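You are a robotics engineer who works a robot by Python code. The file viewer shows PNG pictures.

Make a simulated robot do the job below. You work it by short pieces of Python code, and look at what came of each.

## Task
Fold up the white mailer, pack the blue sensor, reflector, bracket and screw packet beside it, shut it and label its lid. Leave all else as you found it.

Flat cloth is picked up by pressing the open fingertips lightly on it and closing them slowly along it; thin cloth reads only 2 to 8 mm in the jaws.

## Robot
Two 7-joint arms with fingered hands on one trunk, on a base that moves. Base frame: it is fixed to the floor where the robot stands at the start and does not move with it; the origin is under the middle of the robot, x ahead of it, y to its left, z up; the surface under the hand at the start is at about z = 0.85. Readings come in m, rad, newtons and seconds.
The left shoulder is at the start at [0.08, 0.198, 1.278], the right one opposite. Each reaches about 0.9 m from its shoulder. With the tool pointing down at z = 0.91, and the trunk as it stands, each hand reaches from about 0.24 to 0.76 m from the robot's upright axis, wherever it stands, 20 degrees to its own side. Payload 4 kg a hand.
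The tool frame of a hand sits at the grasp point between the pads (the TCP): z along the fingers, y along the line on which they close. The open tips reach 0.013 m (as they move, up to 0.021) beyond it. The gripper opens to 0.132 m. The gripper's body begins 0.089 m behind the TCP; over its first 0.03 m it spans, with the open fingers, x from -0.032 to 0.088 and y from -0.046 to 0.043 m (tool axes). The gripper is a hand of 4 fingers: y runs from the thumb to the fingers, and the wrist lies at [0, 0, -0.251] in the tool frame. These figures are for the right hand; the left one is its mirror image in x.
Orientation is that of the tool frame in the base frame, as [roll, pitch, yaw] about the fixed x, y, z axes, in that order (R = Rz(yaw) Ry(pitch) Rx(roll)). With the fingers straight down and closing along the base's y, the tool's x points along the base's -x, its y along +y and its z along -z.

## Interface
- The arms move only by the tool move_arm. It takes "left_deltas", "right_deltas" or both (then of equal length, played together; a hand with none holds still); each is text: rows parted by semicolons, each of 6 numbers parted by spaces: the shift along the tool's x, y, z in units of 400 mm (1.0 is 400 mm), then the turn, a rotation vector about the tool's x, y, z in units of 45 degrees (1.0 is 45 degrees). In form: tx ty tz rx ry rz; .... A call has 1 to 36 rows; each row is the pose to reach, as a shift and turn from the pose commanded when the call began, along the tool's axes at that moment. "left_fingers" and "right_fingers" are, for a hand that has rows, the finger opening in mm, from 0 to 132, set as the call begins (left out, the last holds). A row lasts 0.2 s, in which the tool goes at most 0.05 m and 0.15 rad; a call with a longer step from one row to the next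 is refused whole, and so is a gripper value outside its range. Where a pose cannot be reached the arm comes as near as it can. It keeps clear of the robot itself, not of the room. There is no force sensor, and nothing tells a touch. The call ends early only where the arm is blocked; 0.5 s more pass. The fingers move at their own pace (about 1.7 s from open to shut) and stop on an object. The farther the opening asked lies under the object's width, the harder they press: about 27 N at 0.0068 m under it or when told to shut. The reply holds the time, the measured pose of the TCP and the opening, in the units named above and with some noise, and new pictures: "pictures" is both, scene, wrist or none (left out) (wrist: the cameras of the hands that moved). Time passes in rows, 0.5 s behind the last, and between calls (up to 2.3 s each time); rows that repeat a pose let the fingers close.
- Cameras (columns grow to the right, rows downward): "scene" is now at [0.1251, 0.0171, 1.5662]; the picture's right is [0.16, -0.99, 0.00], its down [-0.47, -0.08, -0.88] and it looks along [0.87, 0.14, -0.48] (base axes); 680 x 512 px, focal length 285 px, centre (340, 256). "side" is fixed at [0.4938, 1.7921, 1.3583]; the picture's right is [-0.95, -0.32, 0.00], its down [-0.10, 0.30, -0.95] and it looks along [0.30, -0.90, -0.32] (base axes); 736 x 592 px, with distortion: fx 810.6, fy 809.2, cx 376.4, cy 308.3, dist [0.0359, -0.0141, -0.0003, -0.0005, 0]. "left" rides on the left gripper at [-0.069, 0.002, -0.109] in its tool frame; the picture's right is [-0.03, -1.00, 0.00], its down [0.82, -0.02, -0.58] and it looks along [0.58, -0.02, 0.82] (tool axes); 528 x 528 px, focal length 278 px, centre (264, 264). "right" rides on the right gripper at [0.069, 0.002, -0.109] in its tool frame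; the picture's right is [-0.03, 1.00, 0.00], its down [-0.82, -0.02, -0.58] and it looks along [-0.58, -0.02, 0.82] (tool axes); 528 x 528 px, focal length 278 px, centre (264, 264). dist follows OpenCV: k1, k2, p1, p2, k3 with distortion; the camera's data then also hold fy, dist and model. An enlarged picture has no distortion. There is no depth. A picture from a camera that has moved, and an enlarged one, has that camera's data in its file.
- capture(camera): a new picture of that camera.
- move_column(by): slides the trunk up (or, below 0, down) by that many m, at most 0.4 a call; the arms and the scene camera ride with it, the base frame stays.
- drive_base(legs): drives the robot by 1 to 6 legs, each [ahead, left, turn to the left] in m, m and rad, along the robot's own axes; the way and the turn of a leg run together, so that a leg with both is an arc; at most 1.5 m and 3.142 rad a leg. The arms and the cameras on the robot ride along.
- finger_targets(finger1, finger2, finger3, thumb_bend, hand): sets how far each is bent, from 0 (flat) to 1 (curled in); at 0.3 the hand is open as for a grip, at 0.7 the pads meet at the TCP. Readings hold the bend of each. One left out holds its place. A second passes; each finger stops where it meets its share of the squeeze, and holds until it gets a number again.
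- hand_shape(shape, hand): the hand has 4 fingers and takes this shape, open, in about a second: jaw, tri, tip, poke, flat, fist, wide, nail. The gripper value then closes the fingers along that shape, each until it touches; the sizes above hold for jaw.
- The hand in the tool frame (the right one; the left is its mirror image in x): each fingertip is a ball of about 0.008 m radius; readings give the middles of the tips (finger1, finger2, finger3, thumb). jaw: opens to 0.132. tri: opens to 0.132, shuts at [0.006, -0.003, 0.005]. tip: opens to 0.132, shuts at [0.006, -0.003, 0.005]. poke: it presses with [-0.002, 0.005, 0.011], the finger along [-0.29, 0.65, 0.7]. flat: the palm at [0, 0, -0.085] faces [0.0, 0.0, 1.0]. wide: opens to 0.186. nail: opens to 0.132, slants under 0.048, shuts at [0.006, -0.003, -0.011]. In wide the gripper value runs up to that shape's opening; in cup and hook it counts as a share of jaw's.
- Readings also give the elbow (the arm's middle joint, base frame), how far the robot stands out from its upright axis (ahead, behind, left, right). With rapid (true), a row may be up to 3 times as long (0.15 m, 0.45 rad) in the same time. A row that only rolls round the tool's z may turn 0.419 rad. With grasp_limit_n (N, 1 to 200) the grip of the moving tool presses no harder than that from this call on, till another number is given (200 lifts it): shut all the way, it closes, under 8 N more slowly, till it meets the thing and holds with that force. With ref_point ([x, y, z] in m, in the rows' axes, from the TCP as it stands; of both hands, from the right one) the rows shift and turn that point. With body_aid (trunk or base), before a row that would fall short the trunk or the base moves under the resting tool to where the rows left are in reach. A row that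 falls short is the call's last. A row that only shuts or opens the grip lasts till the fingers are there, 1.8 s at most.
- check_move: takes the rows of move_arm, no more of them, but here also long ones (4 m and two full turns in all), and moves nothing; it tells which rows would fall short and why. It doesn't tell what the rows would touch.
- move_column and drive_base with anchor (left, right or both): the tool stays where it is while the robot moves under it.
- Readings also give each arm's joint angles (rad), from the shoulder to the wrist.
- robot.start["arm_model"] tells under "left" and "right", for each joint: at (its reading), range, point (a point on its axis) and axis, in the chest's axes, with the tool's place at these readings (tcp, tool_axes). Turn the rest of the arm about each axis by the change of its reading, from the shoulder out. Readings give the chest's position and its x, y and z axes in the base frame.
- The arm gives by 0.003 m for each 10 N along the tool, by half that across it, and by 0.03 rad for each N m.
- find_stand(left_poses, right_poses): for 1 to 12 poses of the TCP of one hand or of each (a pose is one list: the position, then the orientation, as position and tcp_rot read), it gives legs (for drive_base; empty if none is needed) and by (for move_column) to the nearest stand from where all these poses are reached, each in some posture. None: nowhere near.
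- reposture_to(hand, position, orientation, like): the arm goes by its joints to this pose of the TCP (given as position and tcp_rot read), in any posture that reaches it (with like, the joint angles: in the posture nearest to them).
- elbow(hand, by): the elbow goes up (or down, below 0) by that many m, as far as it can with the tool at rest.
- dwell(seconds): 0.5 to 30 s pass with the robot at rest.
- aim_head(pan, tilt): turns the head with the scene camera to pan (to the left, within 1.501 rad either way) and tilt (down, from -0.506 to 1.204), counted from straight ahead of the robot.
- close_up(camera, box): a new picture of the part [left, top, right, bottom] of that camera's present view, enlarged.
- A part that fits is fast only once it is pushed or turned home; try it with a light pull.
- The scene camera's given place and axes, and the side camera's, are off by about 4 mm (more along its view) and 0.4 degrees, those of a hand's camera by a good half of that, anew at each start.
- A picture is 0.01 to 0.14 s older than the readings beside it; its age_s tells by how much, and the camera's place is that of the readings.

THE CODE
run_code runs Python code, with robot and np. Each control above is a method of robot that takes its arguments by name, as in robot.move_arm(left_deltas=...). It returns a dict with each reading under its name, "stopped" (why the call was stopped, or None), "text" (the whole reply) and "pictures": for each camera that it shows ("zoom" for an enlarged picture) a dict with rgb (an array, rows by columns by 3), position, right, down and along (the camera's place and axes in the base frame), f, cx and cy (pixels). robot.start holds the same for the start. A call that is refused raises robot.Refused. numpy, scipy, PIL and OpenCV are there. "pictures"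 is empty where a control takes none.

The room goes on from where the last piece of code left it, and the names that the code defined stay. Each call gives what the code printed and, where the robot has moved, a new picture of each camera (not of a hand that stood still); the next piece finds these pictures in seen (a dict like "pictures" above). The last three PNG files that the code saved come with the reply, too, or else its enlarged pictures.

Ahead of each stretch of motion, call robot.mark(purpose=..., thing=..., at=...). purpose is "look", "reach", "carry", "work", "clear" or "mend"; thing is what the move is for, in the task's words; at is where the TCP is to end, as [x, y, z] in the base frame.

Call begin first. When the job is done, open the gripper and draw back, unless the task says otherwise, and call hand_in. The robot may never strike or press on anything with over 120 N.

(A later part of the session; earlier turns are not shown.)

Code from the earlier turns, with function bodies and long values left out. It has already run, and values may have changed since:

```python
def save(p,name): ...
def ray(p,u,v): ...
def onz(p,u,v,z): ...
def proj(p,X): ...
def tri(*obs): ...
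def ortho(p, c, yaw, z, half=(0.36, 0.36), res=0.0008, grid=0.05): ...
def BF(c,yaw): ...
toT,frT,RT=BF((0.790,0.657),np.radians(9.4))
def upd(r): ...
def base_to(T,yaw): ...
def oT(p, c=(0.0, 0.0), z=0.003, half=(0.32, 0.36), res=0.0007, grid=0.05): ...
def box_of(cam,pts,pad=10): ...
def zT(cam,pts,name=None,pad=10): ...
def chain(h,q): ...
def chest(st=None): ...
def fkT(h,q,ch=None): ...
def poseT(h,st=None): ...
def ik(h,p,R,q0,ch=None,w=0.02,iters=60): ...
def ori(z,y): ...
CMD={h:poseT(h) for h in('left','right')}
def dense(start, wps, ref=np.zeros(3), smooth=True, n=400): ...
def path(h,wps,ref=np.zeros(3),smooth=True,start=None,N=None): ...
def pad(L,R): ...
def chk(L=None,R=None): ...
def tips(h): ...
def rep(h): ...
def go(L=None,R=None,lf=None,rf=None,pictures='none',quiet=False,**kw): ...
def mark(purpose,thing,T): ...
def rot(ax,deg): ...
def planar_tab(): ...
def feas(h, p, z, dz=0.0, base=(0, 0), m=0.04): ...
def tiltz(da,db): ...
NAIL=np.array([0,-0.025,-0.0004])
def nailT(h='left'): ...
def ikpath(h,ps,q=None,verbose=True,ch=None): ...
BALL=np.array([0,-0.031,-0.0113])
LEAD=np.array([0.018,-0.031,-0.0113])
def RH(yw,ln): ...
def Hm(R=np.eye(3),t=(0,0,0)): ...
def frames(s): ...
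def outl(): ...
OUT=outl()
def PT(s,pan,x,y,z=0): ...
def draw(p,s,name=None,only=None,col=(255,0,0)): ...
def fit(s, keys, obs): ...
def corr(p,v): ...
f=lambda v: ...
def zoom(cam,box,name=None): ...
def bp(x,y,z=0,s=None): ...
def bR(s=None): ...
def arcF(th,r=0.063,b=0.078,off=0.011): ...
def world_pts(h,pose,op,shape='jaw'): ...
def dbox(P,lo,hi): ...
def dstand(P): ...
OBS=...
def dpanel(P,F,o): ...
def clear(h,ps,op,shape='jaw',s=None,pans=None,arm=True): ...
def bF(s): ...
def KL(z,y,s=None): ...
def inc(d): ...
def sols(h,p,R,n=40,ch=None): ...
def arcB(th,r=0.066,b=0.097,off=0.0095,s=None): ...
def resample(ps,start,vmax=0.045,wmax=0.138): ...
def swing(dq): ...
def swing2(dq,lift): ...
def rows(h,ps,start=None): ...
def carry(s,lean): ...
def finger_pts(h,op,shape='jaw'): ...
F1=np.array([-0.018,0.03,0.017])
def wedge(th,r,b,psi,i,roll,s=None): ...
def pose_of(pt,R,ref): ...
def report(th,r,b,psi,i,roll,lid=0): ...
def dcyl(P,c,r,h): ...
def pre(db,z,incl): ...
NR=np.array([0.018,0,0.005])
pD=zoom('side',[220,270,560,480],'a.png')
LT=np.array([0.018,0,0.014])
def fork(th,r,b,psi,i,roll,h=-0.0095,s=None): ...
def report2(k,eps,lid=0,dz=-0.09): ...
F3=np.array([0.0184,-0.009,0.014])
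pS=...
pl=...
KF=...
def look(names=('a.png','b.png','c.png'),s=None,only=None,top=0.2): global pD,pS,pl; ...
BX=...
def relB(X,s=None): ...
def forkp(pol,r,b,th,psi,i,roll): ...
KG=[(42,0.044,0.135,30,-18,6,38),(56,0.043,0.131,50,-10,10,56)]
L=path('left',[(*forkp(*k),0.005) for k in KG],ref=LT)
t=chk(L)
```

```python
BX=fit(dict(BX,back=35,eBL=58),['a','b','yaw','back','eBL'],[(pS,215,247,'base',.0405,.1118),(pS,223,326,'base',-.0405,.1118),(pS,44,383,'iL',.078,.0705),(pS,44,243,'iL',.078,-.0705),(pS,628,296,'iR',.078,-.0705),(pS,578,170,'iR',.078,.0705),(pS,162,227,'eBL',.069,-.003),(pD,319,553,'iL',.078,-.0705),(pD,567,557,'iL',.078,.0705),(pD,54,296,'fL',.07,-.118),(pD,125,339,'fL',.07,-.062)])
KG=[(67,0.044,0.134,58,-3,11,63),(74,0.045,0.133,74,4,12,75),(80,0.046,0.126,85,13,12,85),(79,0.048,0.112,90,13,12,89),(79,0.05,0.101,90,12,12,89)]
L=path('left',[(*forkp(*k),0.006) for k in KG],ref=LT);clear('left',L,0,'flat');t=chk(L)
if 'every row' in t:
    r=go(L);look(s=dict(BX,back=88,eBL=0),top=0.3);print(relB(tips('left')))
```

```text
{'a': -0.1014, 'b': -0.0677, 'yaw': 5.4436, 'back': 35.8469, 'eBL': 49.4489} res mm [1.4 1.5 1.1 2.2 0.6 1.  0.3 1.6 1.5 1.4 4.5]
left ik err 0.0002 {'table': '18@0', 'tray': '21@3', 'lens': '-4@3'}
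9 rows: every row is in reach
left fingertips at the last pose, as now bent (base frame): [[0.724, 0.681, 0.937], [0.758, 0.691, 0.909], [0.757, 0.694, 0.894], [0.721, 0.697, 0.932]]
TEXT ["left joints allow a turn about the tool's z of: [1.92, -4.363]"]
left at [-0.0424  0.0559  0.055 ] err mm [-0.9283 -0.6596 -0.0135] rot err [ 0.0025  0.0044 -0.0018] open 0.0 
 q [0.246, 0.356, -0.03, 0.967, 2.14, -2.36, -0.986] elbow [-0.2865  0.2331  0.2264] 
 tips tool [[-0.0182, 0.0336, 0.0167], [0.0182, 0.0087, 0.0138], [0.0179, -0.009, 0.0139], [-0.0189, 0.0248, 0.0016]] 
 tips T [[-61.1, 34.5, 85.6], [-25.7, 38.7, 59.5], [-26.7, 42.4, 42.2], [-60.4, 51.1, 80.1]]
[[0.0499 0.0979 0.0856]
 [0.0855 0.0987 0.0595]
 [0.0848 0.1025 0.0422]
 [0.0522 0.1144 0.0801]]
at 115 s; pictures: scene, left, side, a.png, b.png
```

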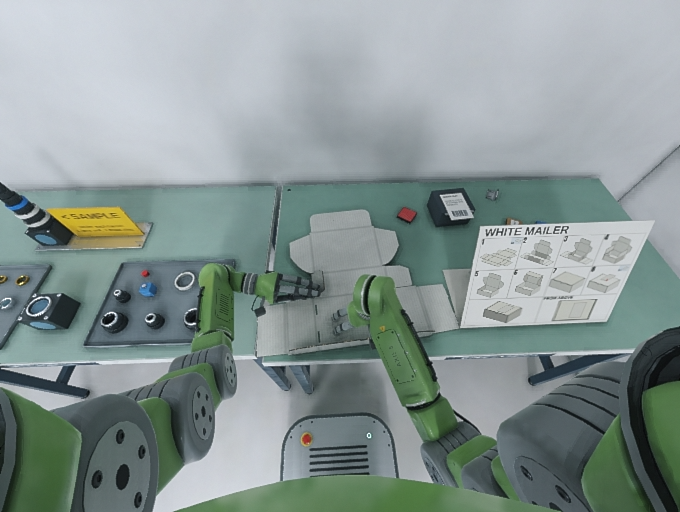

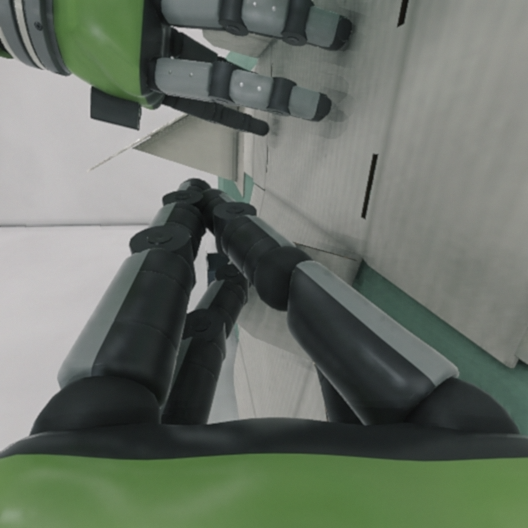

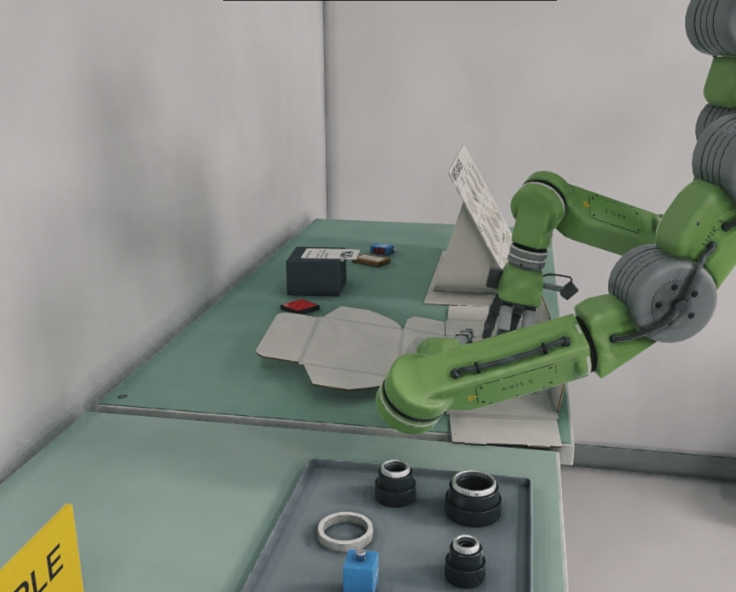

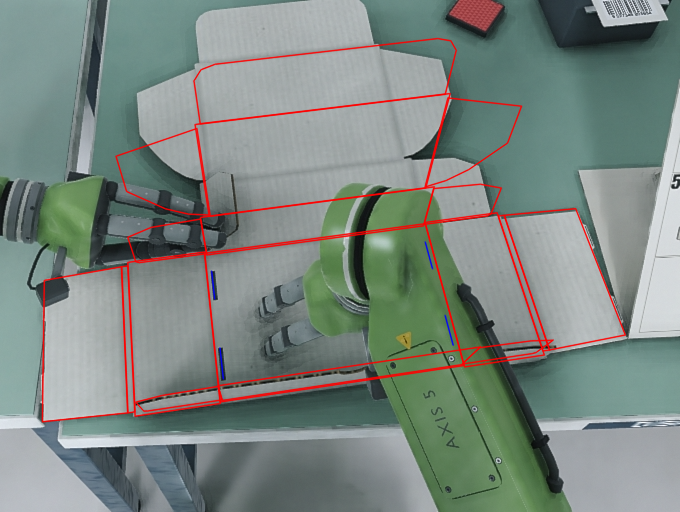

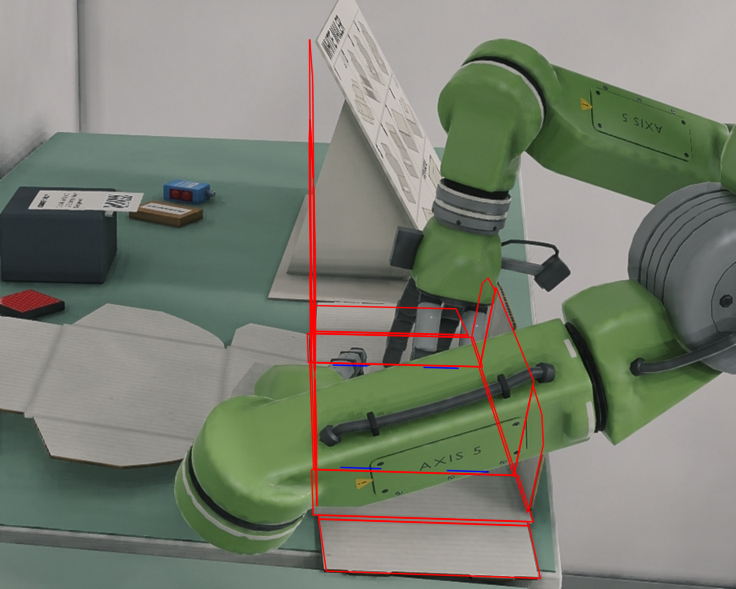

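```python
pt0=CMD['left'][0]+CMD['left'][1]@LT
BX.update(back=12,eBL=50)
def earfork(th,eps,d,r=0.047,i=0,dpsi=0,lead=0,s=None):
    # lower tips d along the ear from its crease, hand along the ear
    s=s or BX;e=np.radians(eps);h=d*np.sin(e)-0.0095*np.cos(e);b=0.115+d*np.cos(e)+0.0095*np.sin(e)
    return fork(th,r,b,-eps+dpsi,i,th+lead,h,s)
pe,Re=earfork(12,50,0.092,dpsi=-3);pe=pe+Re[:,0]*0.006
L=path('left',[(pt0+bR()@[-0.008,0.045,0.008],CMD['left'][1],0.018),(pt0+bR()@[0.005,0.088,0.03],fork(60,0,0,-25,12,55)[1],0.025),(pe,Re,0.02)],ref=LT)
clear('left',L,0,'flat',s=BX,pans=['eBL','fL','oL']);t=chk(L)
if 'every row' in t:
    mark('mend','white mailer',L[-1][0])
    r=go(L);look(s=BX,top=0.1);pl=zoom('left',[100,90,380,370]);draw(pl,BX,'c.png')
```

```text
left ik err 0.0001 {'table': '27@0', 'lens': '10@0', 'eBL': '-7@1', 'oL': '27@0'}
15 rows: every row is in reach
left fingertips at the last pose, as now bent (base frame): [[0.795, 0.759, 0.949], [0.767, 0.783, 0.924], [0.75, 0.779, 0.922], [0.782, 0.763, 0.959]]
TEXT ["left joints allow a turn about the tool's z of: [3.84, -2.618]"]
left at [-0.0157  0.1184  0.0937] err mm [-2.0065 -3.2958  0.9646] rot err [0.0016 0.0028 0.0065] open 0.0 
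 q [0.19, -0.12, 0.45, 1.613, 1.438, -2.183, 0.799] elbow [-0.3632  0.2077  0.2161] 
 tips tool [[-0.0182, 0.0336, 0.0167], [0.0182, 0.0087, 0.0138], [0.0181, -0.0096, 0.0138], [-0.0189, 0.0248, 0.0016]] 
 tips T [[20.0, 97.4, 98.2], [-3.3, 126.0, 74.0], [-21.2, 124.1, 70.3], [8.0, 104.7, 108.6]]
at 118 s; pictures: scene, left, side, a.png, b.png, c.png
```

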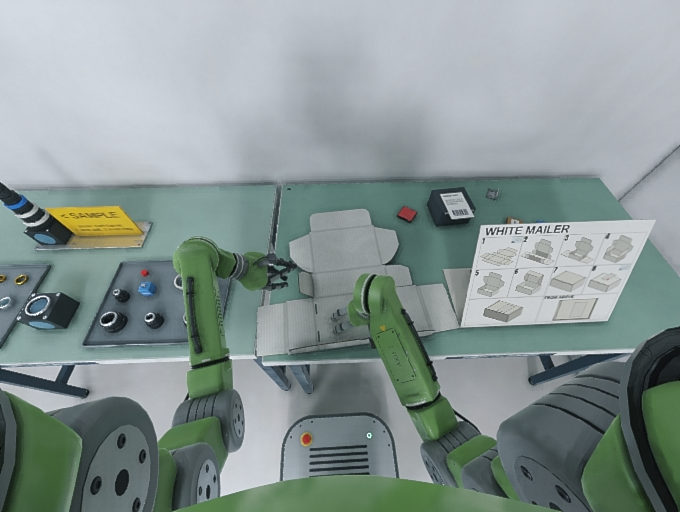

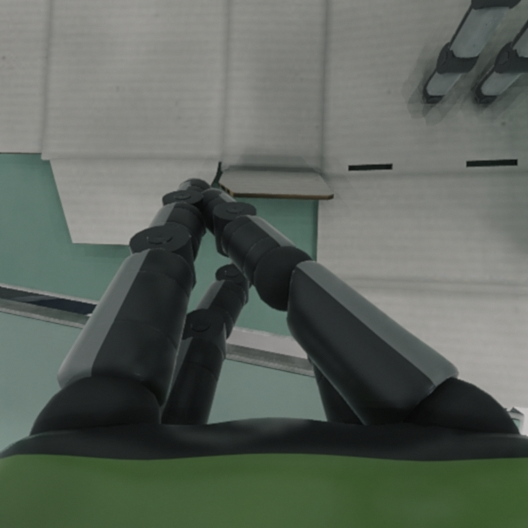

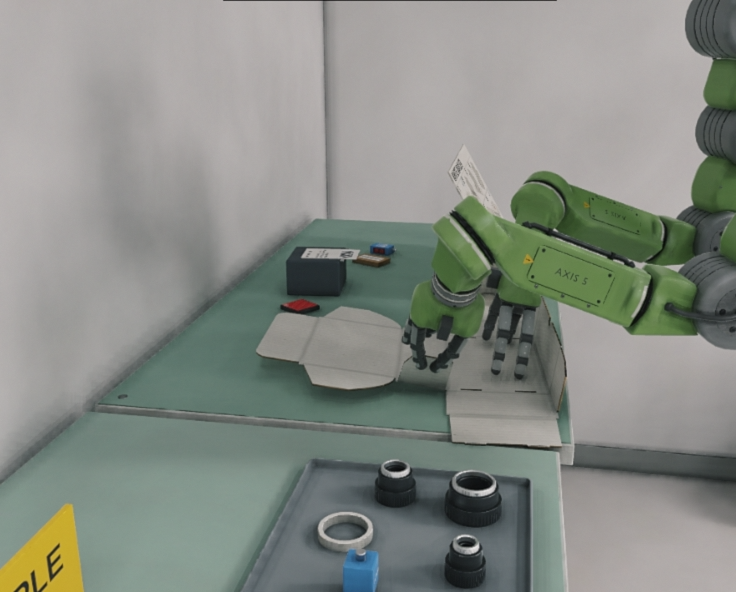

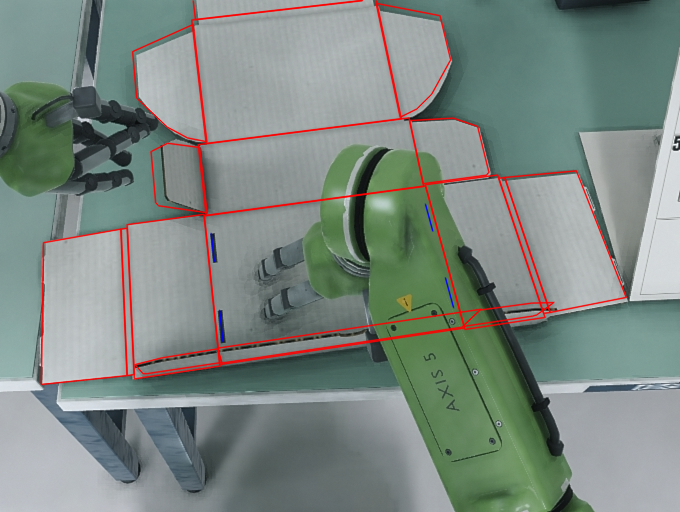

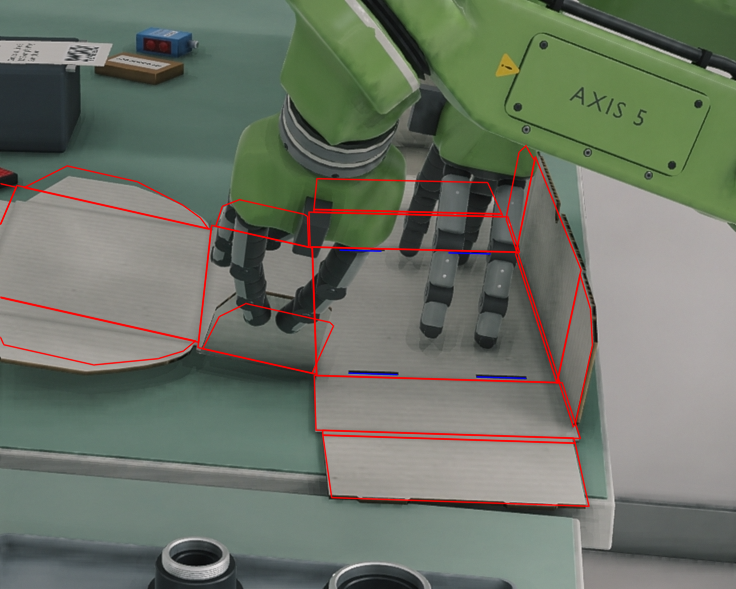

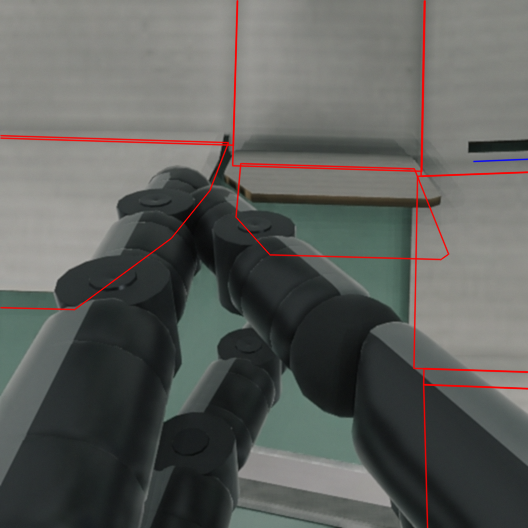

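```python
BX=fit(dict(BX,eBL=62),['a','b','yaw','back','eBL'],[(pS,213,247,'base',.0405,.1118),(pS,221,326,'base',-.0405,.1118),(pS,43,382,'iL',.078,.0705),(pS,44,242,'iL',.078,-.0705),(pS,627,298,'iR',.078,-.0705),(pS,577,171,'iR',.078,.0705),(pS,166,203,'eBL',.0723,-.006,0),(pS,162,151,'eBL',.0723,-.058,0),(pD,331,497,'iL',.078,-.0705),(pD,590,505,'iL',.078,.0705),(pD,236,294,'eBL',.0723,-.058,0),(pD,88,372,'fL',.07,-.062),(pD,374,372,'base',.0405,.1118)])
th0,e0=BX['back'],BX['eBL']
def ef(d,off,psi,r=0.046):
    p,R=earfork(th0,e0,d,r=r,dpsi=e0+psi);return p+R[:,0]*off,R
L=path('left',[(*ef(0.092,0.008,-58),0.012),(*ef(0.06,0.008,-58),0.014),(*ef(0.025,0.004,-55),0.012),(*ef(0.006,0.001,-53),0.008)],ref=LT)
print(relB(L[-1][0]+L[-1][1]@LT));clear('left',L,0,'flat',s=BX,pans=['eBL','fL','oL','back','lid']);t=chk(L)
if 'every row' in t:
    mark('reach','white mailer',L[-1][0])
    r=go(L);look(s=BX,top=0.1);pl=zoom('left',[100,130,420,450]);draw(pl,BX,'c.png');print(relB(tips('left')))
```

```text
{'a': -0.102, 'b': -0.0691, 'yaw': 5.3175, 'back': 9.7113, 'eBL': 58.4229} res mm [0.7 1.2 2.  0.5 0.4 0.8 6.1 4.8 0.7 1.  4.8 2.8 0.5]
[0.122  0.127  0.0093]
left ik err 0.0 {'table': '0@8', 'eBL': '1@8', 'fL': '12@8', 'oL': '22@8', 'back': '4@8', 'lid': '10@8'}
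9 rows: every row is in reach
left fingertips at the last pose, as now bent (base frame): [[0.823, 0.703, 0.886], [0.794, 0.727, 0.862], [0.776, 0.722, 0.859], [0.81, 0.708, 0.896]]
TEXT ["left joints allow a turn about the tool's z of: [3.665, -2.443]"]
left at [0.0031 0.0605 0.0344] err mm [-1.4118 -1.9137  3.4006] rot err [0.0021 0.0011 0.0009] open 0.0 
 q [0.033, -0.026, 0.314, 1.471, 1.234, -1.883, 0.663] elbow [-0.3522  0.2006  0.2117] 
 tips tool [[-0.0182, 0.0336, 0.0167], [0.0182, 0.0087, 0.0138], [0.0179, -0.0089, 0.0143], [-0.0189, 0.0248, 0.0016]] 
 tips T [[38.8, 39.2, 37.6], [14.7, 67.9, 14.2], [-2.4, 65.7, 11.0], [27.3, 46.6, 48.5]]
[[0.1503 0.0947 0.0376]
 [0.129  0.1256 0.0142]
 [0.1117 0.125  0.011 ]
 [0.1395 0.1032 0.0485]]
at 120 s; pictures: scene, left, side, a.png, b.png, c.png
```

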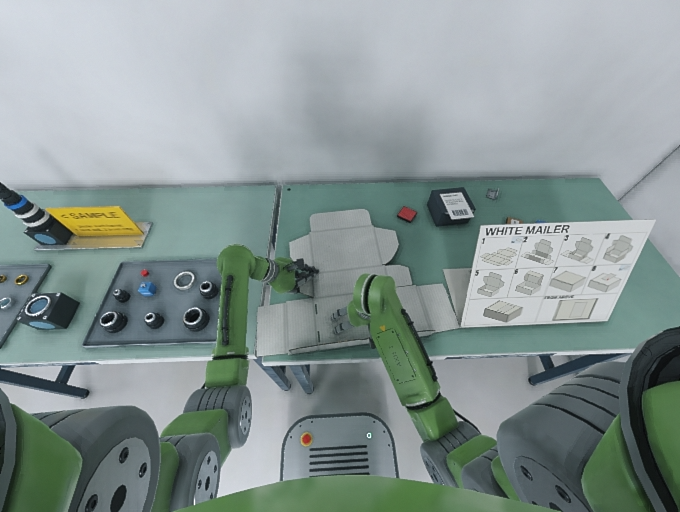

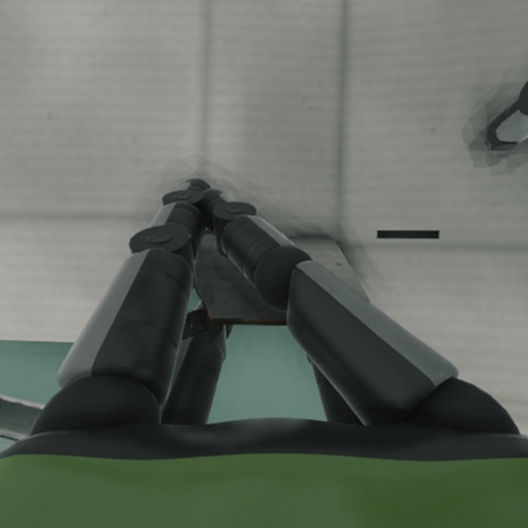

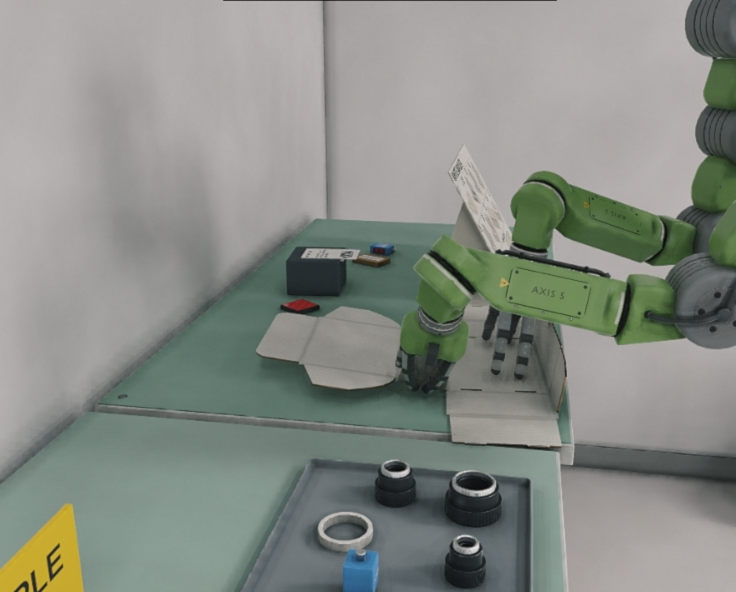

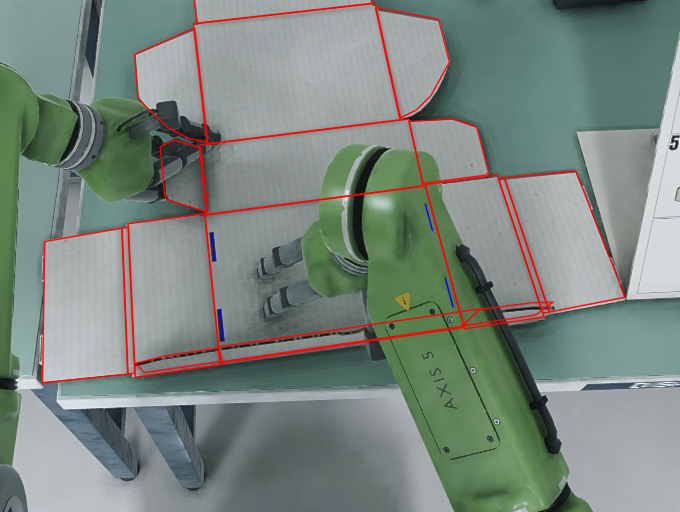

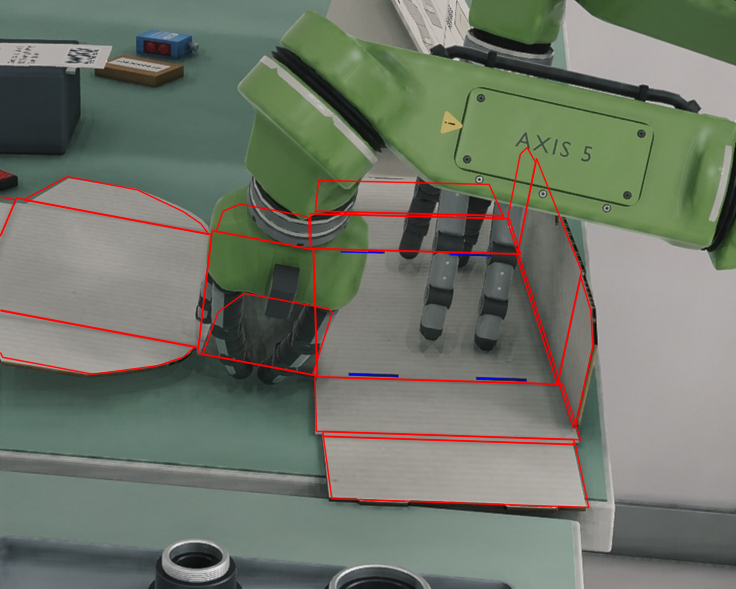

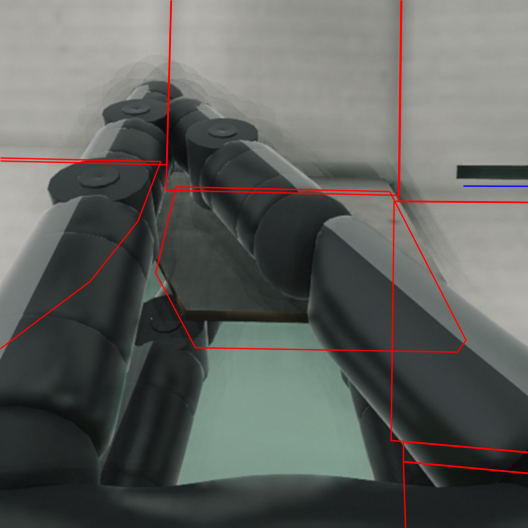

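```python
import inspect
print(OUT);print(OBS);print(LT,F1,F3,NR,BALL,LEAD,NAIL)
look()
```

```text
{'base': [(-0.0766, -0.117), (0.0766, -0.117), (0.0766, 0.117), (-0.0766, 0.117)], 'front': [(0, -0.115), (0.0777, -0.115), (0.0777, 0.115), (0, 0.115)], 'back': [(0, -0.115), (0.0777, -0.115), (0.0777, 0.115), (0, 0.115)], 'lid': [(0, -0.1065), (0.1487, -0.1065), (0.1487, 0.1065), (0, 0.1065)], 'tuck': [(0, -0.1023), (0.055, -0.1023), (0.067, -0.096), (0.0714, -0.085), (0.0714, 0.085), (0.067, 0.096), (0.055, 0.1023), (0, 0.1023)], 'eFL': [(0, 0.003), (0.069, 0.003), (0.0723, 0.006), (0.0723, 0.058), (0.048, 0.071), (0, 0.0745)], 'eBL': [(0, -0.003), (0.069, -0.003), (0.0723, -0.006), (0.0723, -0.058), (0.048, -0.071), (0, -0.0745)], 'fL': [(0, -0.002), (0.02, -0.009), (0.04, -0.024), (0.07, -0.062), (0.07, -0.118), (0, -0.143)], 'oL': [(0, -0.078), (0.079, -0.078), (0.079, 0.078), (0, 0.078)], 'gL': [(0, -0.074), (0.0065, -0.074), (0.0065, 0.074), (0, 0.074)], 'iL': [(0, -0.074), (0.078, -0.0705), (0.078, 0.0705), (0, 0.074)], 'eFR': [(0, -0.003), (0.069, -0.003), (0.0723, -0.006), (0.0723, -0.058), (0.048, -0.071), (0, -0.0745)], 'eBR': [(0, 0.003), (0.069, 0.003), (0.0723, 0.006), (0.0723, 0.058), (0.048, 0.071), (0, 0.0745)], 'fR': [(0, 0.002), (0.02, 0.009), (0.04, 0.024), (0.07, 0.062), (0.07, 0.118), (0, 0.143)], 'oR': [(0, -0.078), (0.079, -0.078), (0.079, 0.078), (0, 0.078)], 'gR': [(0, -0.074), (0.0065, -0.074), (0.0065, 0.074), (0, 0.074)], 'iR': [(0, -0.074), (0.078, -0.0705), (0.078, 0.0705), (0, 0.074)]}
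{'table': <function <lambda> at 0x7f5f51d0e840>, 'tray': <function <lambda> at 0x7f5f51d0efc0>, 'lens': <function <lambda> at 0x7f5f51d2e700>, 'stand': <function dstand at 0x7f5f51d0ee80>}
[0.018 0.    0.014] [-0.018  0.03   0.017] [ 0.0184 -0.009   0.014 ] [0.018 0.    0.005] [ 0.     -0.031  -0.0113] [ 0.018  -0.031  -0.0113] [ 0.     -0.025  -0.0004]
at 120 s; pictures: a.png, b.png
```

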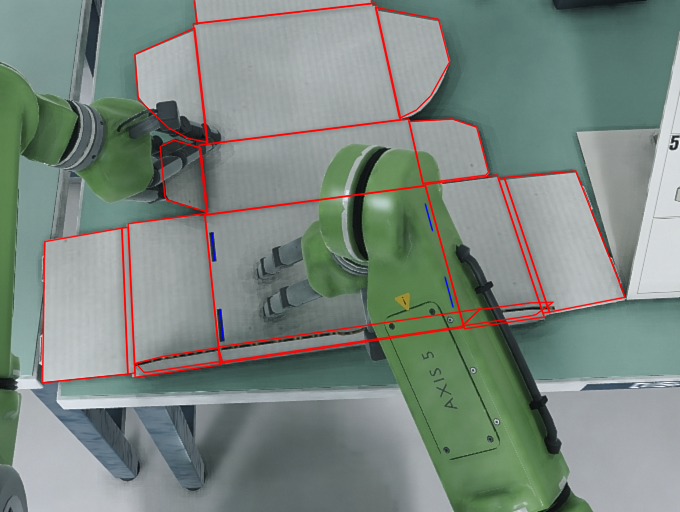

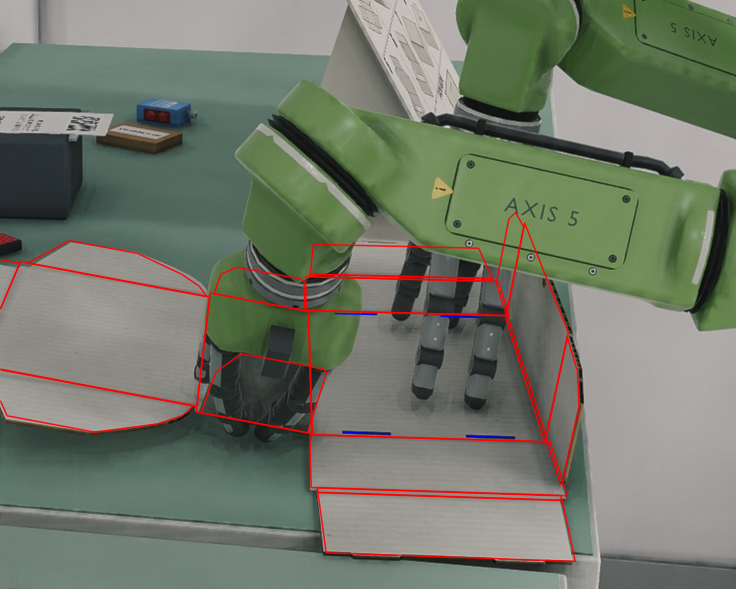

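```python
pS=zT('scene',[bp(x,y,z) for x in(0.04,0.22) for y in(0.07,0.26) for z in(0,0.1)],'a.png')
pl=robot.capture(camera='left')['pictures']['left'];save(pl,'b.png')
pD=zT('side',[bp(x,y,z) for x in(0.04,0.22) for y in(0.07,0.2) for z in(0,0.1)],'c.png')
rep('left');rep('right')
print(relB(tips('left')))
```

```text
left at [0.0031 0.0605 0.0344] err mm [-1.4118 -1.9137  3.4006] rot err [0.0021 0.0011 0.0009] open 0.0 
 q [0.033, -0.026, 0.314, 1.471, 1.234, -1.883, 0.663] elbow [-0.3522  0.2006  0.2117] 
 tips tool [[-0.0182, 0.0336, 0.0167], [0.0182, 0.0087, 0.0138], [0.0179, -0.0089, 0.0143], [-0.0189, 0.0248, 0.0016]] 
 tips T [[38.8, 39.2, 37.6], [14.7, 67.9, 14.2], [-2.4, 65.7, 11.0], [27.3, 46.6, 48.5]]
right at [-0.1129 -0.0849  0.018 ] err mm [-2.9663 -2.9435  8.6573] rot err [-0.001   0.0029 -0.0052] open 0.132 
 q [-0.384, -0.201, 0.147, 1.974, 2.344, 2.157, 1.058] elbow [-0.4329 -0.2027  0.1943] 
 tips tool [[0.0178, 0.0739, 0.005], [-0.0176, 0.0743, 0.0043], [-0.018, -0.073, 0.0054], [0.0182, -0.0753, 0.0051]] 
 tips T [[-139.0, -13.8, 9.7], [-104.8, -8.9, 17.0], [-84.7, -154.8, 16.1], [-119.7, -161.8, 9.6]]
[[0.1503 0.0947 0.0376]
 [0.129  0.1256 0.0142]
 [0.1117 0.125  0.011 ]
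 [0.1395 0.1032 0.0485]]
at 120 s; pictures: a.png, b.png, c.png
```

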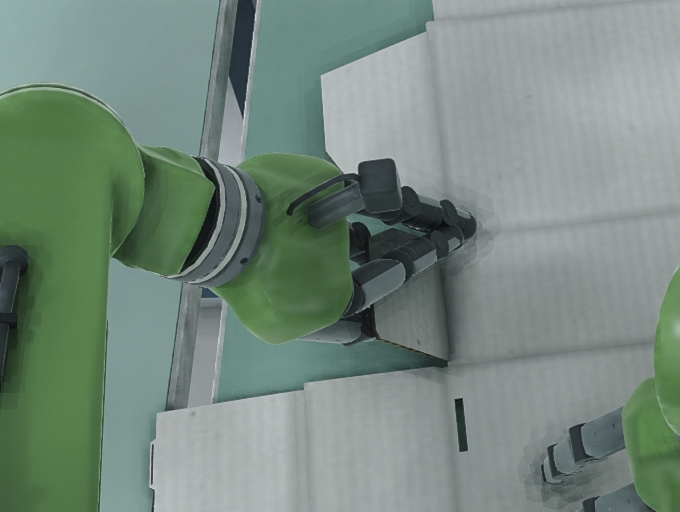

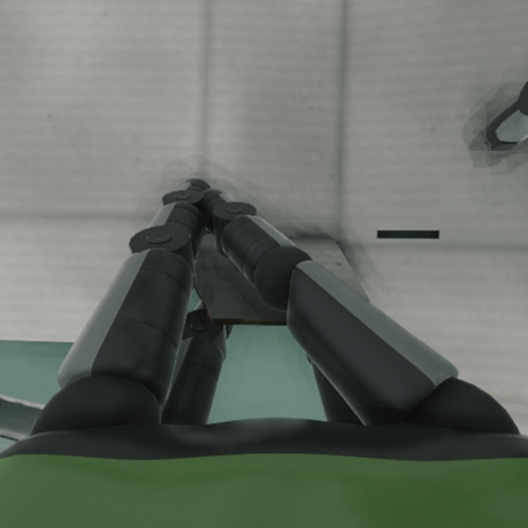

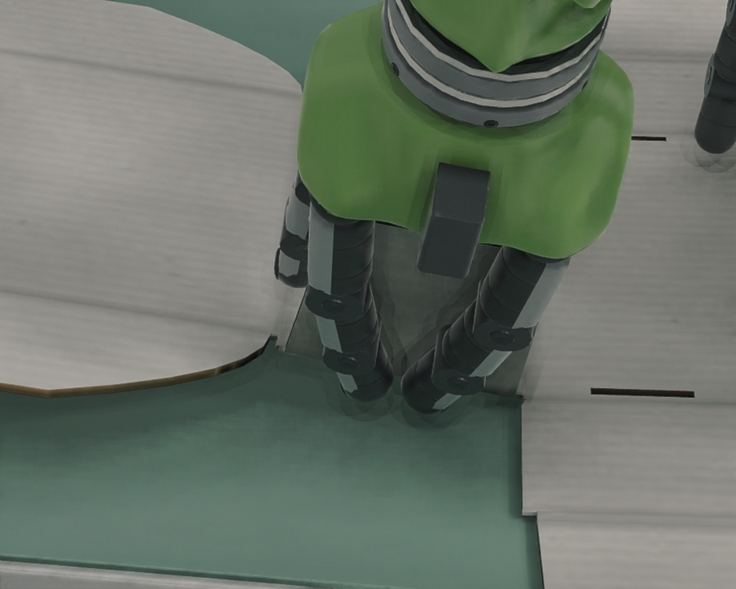

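```python
p,R=CMD['left'];print(relB(p+R@LT))
Rb=bR(BX).T@R;print(Rb)
K=[(16,0.046,0.121,-45,10,16,-0.007),(26,0.047,0.114,-33,10,30,-0.0095),(40,0.048,0.104,-20,11,46),(55,0.049,0.101,-9,11,60),(70,0.050,0.101,1,12,73),(90,0.051,0.101,11,13,88),(105,0.052,0.101,17,12,98),(122,0.053,0.101,20,11,108)]
E=[50,38,25,14,5,0,0,0]
for k,e in zip(K,E):report2(k,e,0,0.0)
L=path('left',[(*fork(*k),0.012) for k in K],ref=LT)
print(len(L));Q=clear('left',L,0,'flat');print(Q[[0,len(Q)//2,-1]].round(2));chk(L)
for i in range(0,len(L),2):
    P,r=world_pts('left',L[i],0,'flat');print(i,relB(L[i][0]+L[i][1]@LT).round(3),{n:round((f(P)-r).min()*1000) for n,f in OBS.items()},(L[i][0]-0.251*L[i][1][:,2]).round(3))
```

```text
[0.122  0.127  0.0093]
[[ 0.1015  0.9857  0.1347]
 [ 0.7986  0.     -0.6018]
 [-0.5932  0.1687 -0.7872]]
(16, 0.046, 0.121, -45, 10, 16, -0.007) 50 reach 0.515 n 24 {'table': -2, 'eBLU': 7, 'eBLL': -2, 'backU': 7, 'backL': -1, 'fLL': 13, 'lidU': 9}
(26, 0.047, 0.114, -33, 10, 30, -0.0095) 38 reach 0.531 n 21 {'table': 2, 'eBLU': 7, 'eBLL': -6, 'backU': 12, 'backL': -4, 'fLL': 9, 'lidU': 13, 'lidL': 12}
(40, 0.048, 0.104, -20, 11, 46) 25 reach 0.557 n 19 {'table': 12, 'eBLU': 8, 'eBLL': -8, 'backL': -6, 'fLL': 2, 'lidL': 6}
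(55, 0.049, 0.101, -9, 11, 60) 14 reach 0.582 n 18 {'eBLU': 8, 'eBLL': -5, 'backL': -5, 'fLL': 0, 'lidL': 4}
(70, 0.05, 0.101, 1, 12, 73) 5 reach 0.601 n 14 {'lens': 12, 'eBLU': 5, 'eBLL': -1, 'backL': -1, 'fLL': 2, 'lidL': 5}
(90, 0.051, 0.101, 11, 13, 88) 0 reach 0.599 n 14 {'eBLU': 0, 'eBLL': 1, 'backU': 13, 'backL': 0, 'fLU': 6, 'fLL': 7, 'lidU': 14, 'lidL': 7}
(105, 0.052, 0.101, 17, 12, 98) 0 reach 0.589 n 17 {'eBLU': -7, 'eBLL': 1, 'backU': 10, 'backL': -1, 'fLU': -2, 'fLL': 9, 'lidU': 9, 'lidL': 8}
(122, 0.053, 0.101, 20, 11, 108) 0 reach 0.563 n 19 {'eBLU': -9, 'eBLL': 1, 'backU': 7, 'backL': -1, 'fLU': -8, 'fLL': 11, 'lidU': 4, 'lidL': 9}
15
left ik err 0.0001 {'table': '-2@1', 'tray': '27@9', 'lens': '14@9'}
[[ 0.08  0.03  0.27  1.41  1.32 -1.89  0.49  0.  ]
 [ 0.25  0.19  0.05  1.13  1.94 -1.99 -0.58  0.  ]
 [ 0.24  0.17  0.05  1.22  2.06 -2.37 -1.16  0.  ]]
15 rows: every row is in reach
left fingertips at the last pose, as now bent (base frame): [[0.687, 0.671, 0.926], [0.727, 0.68, 0.912], [0.731, 0.686, 0.895], [0.687, 0.687, 0.922]]
0 [0.122 0.124 0.008] {'table': -1, 'tray': 141, 'lens': 151, 'stand': 384} [-0.038  0.222  0.217]
2 [0.123 0.117 0.01 ] {'table': 0, 'tray': 121, 'lens': 115, 'stand': 379} [-0.042  0.248  0.19 ]
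4 [0.122 0.11  0.018] {'table': 6, 'tray': 85, 'lens': 80, 'stand': 377} [-0.05   0.269  0.158]
6 [0.118 0.103 0.029] {'table': 14, 'tray': 54, 'lens': 48, 'stand': 377} [-0.049  0.284  0.129]
8 [0.11  0.101 0.04 ] {'table': 17, 'tray': 31, 'lens': 22, 'stand': 380} [-0.039  0.296  0.107]
10 [0.098 0.101 0.049] {'table': 23, 'tray': 29, 'lens': 14, 'stand': 380} [-0.023  0.3    0.105]
12 [0.079 0.101 0.054] {'table': 30, 'tray': 43, 'lens': 27, 'stand': 380} [-0.017  0.296  0.119]
14 [0.057 0.101 0.052] {'table': 33, 'tray': 61, 'lens': 51, 'stand': 378} [-0.043  0.288  0.136]
at 120 s; pictures: scene, side
```

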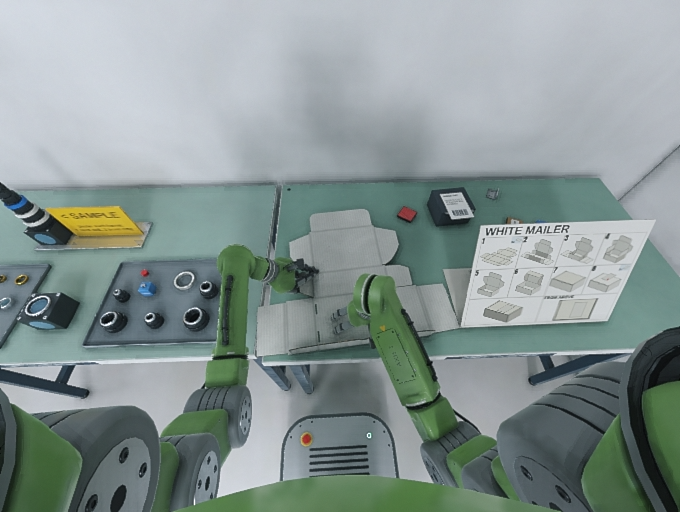

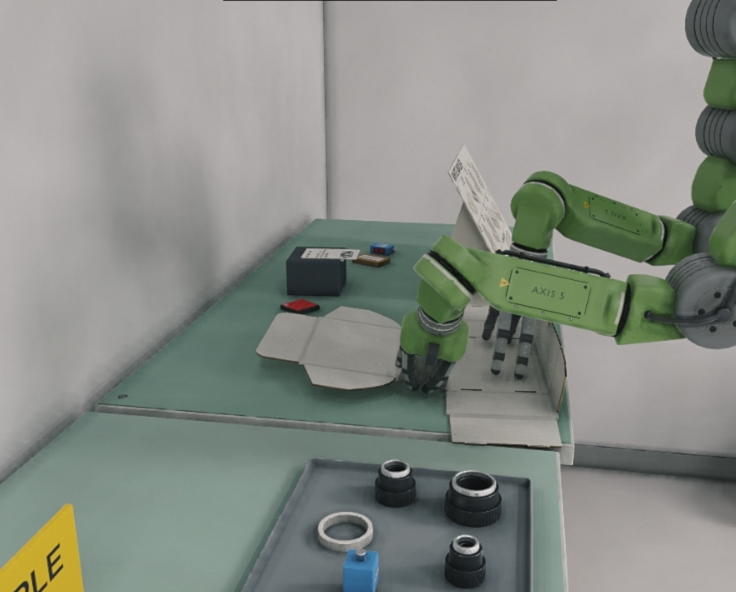

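```python
K[0]=(16,0.046,0.123,-45,10,16,-0.006)
L=path('left',[(*fork(*k),0.008) for k in K[:4]],ref=LT)
mark('work','white mailer back wall',L[-1][0])
go(L);rep('right')
BX.update(back=55,eBL=14)
look(top=0.28)
pl=robot.capture(camera='left')['pictures']['left'];draw(pl,BX,'c.png');
```

```text
TEXT ["left joints allow a turn about the tool's z of: [2.269, -3.665]"]
left at [-0.0154  0.0543  0.0496] err mm [0.8839 2.7835 1.0229] rot err [0.0026 0.0038 0.01  ] open 0.0 
 q [0.257, 0.175, 0.07, 1.127, 1.97, -2.019, -0.616] elbow [-0.329   0.2196  0.2096] 
 tips tool [[-0.0185, 0.0379, 0.0156], [0.0186, 0.0054, 0.0139], [0.0179, -0.0089, 0.0143], [-0.0183, 0.0291, -0.0013]] 
 tips T [[-10.0, 29.2, 86.5], [4.8, 44.3, 41.9], [-3.1, 45.9, 30.1], [-16.3, 46.9, 83.2]]
right at [-0.1116 -0.0851  0.0189] err mm [-1.6838 -3.1559  9.5573] rot err [ 0.0045  0.0076 -0.012 ] open 0.1312 
 q [-0.374, -0.202, 0.148, 1.979, 2.347, 2.166, 1.052] elbow [-0.4376 -0.2028  0.1953] 
 tips tool [[0.0174, 0.0717, 0.0056], [-0.0176, 0.0743, 0.0043], [-0.018, -0.073, 0.0054], [0.0182, -0.0753, 0.0051]] 
 tips T [[-136.5, -15.9, 10.6], [-103.0, -9.1, 18.3], [-83.9, -155.2, 16.5], [-119.0, -161.9, 10.1]]
at 123 s; pictures: scene, left, side, a.png, b.png, c.png
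```

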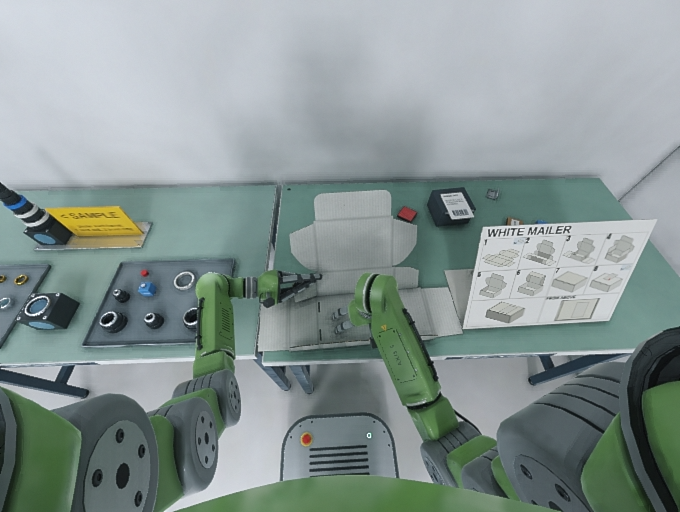

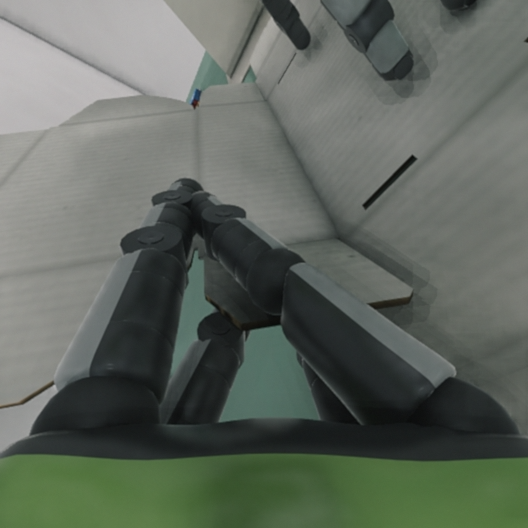

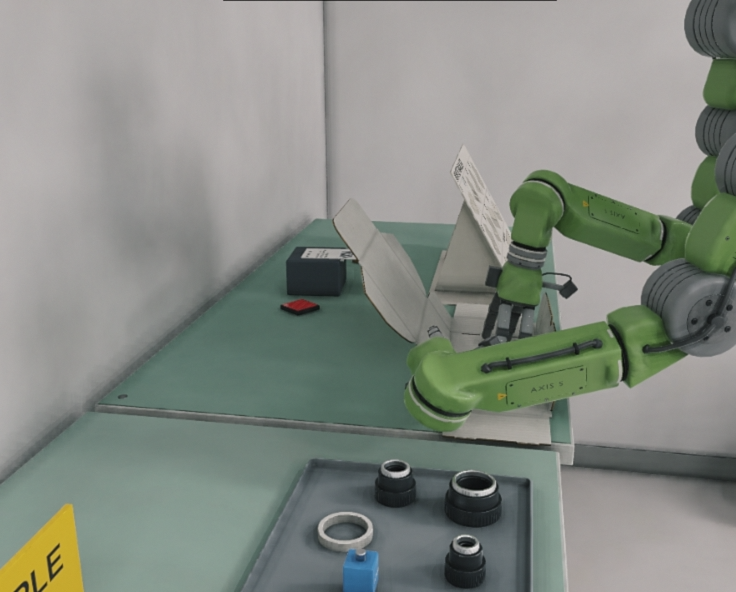

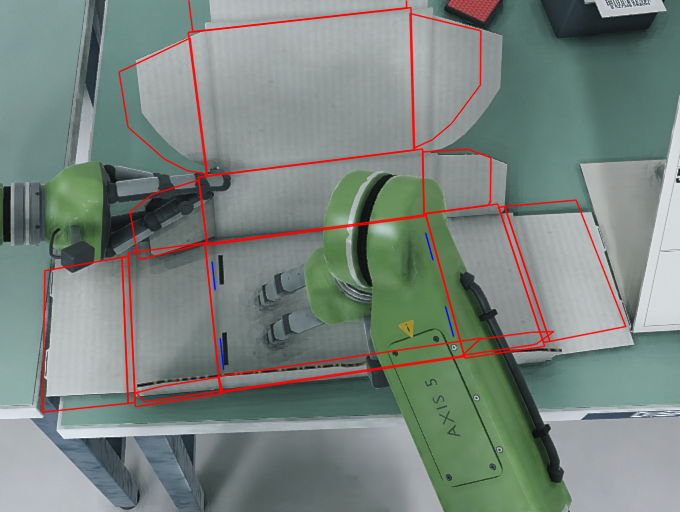

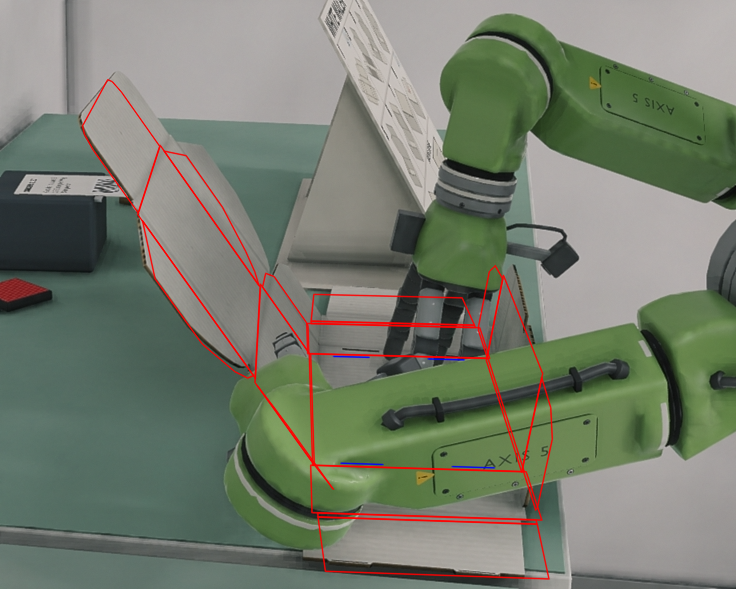

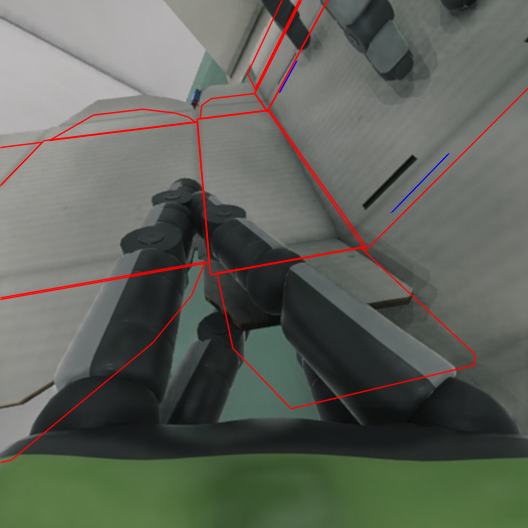

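```python
save(pS,'a.png')
p2=zT('scene',[bp(x,y,0) for x in(-0.13,0.13) for y in(-0.2,-0.36)],'b.png')
save(pl,'c.png')
```

```text
at 123 s; pictures: a.png, b.png, c.png
```

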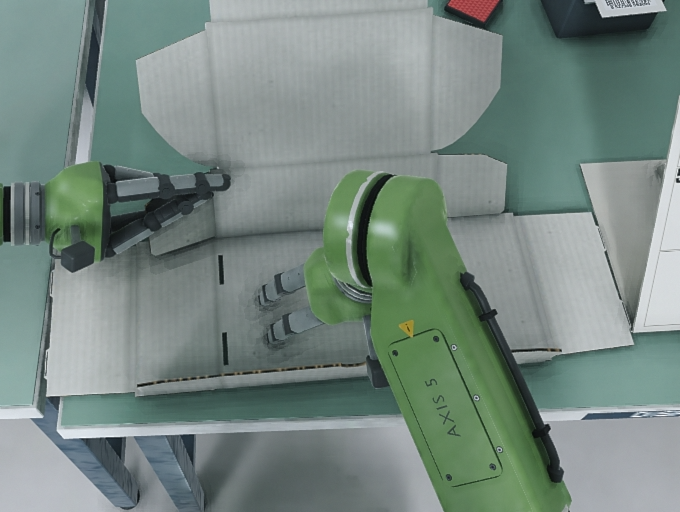

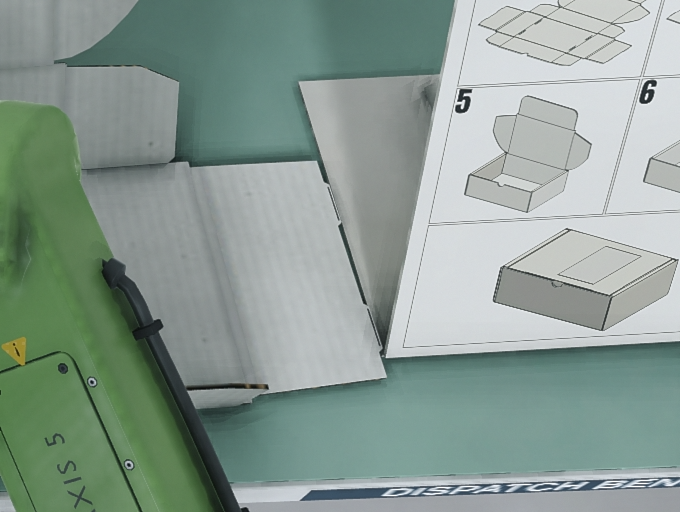

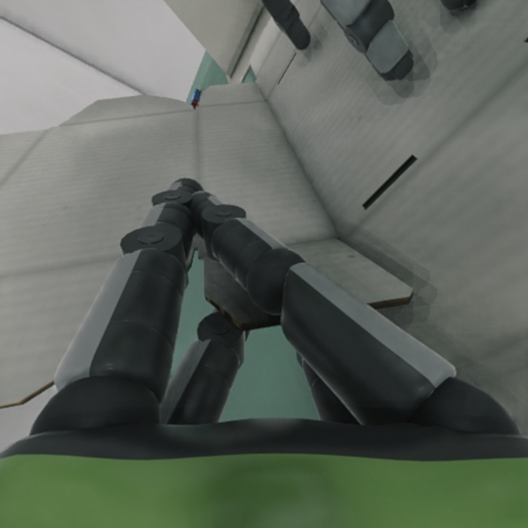

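```python
obs=[(pS,47,395,'iL',0.078,0.0705),(pS,221,255,'base',0.056,0.1118),(pS,222,284,'base',0.025,0.1118),(pS,224,332,'base',-0.025,0.1118),(pS,226,365,'base',-0.056,0.1118),
(p2,386,378,'iR',0.078,-0.0705),(p2,316,161,'iR',0.078,0.0705),(pS,136,59,'fL',0.07,-0.118),(pS,502,35,'fR',0.07,0.118),(pS,502,93,'fR',0.07,0.062),(pS,142,116,'fL',0.07,-0.062),
(pS,153,256,'eBL',0.071,-0.004),(pl,412,297,'eBL',0.071,-0.004),(pl,365,208,'base',0.056,0.1118),(pl,415,157,'base',0.025,0.1118),(p2,178,162,'eBR',0.071,0.004)]
s=fit(BX,['a','b','yaw','back','lid','eBL'],obs)
draw(pS,s,'a.png');draw(pl,s,'b.png');draw(pD,s,'c.png')
print(toT(onz(p2,299,81,0.853)),toT(onz(p2,386,357,0.853)))
```

```text
{'a': -0.1021, 'b': -0.0765, 'yaw': 1.7547, 'back': 52.296, 'lid': 4.0021, 'eBL': 28.5491} res mm [2.4 1.1 1.8 1.8 2.7 1.8 1.6 3.3 2.4 3.7 3.2 3.3 4.2 3.4 4.3 4. ]
[ 0.0383 -0.3584  0.003 ] [-0.1526 -0.3613  0.003 ]
at 123 s; pictures: a.png, b.png, c.png
```

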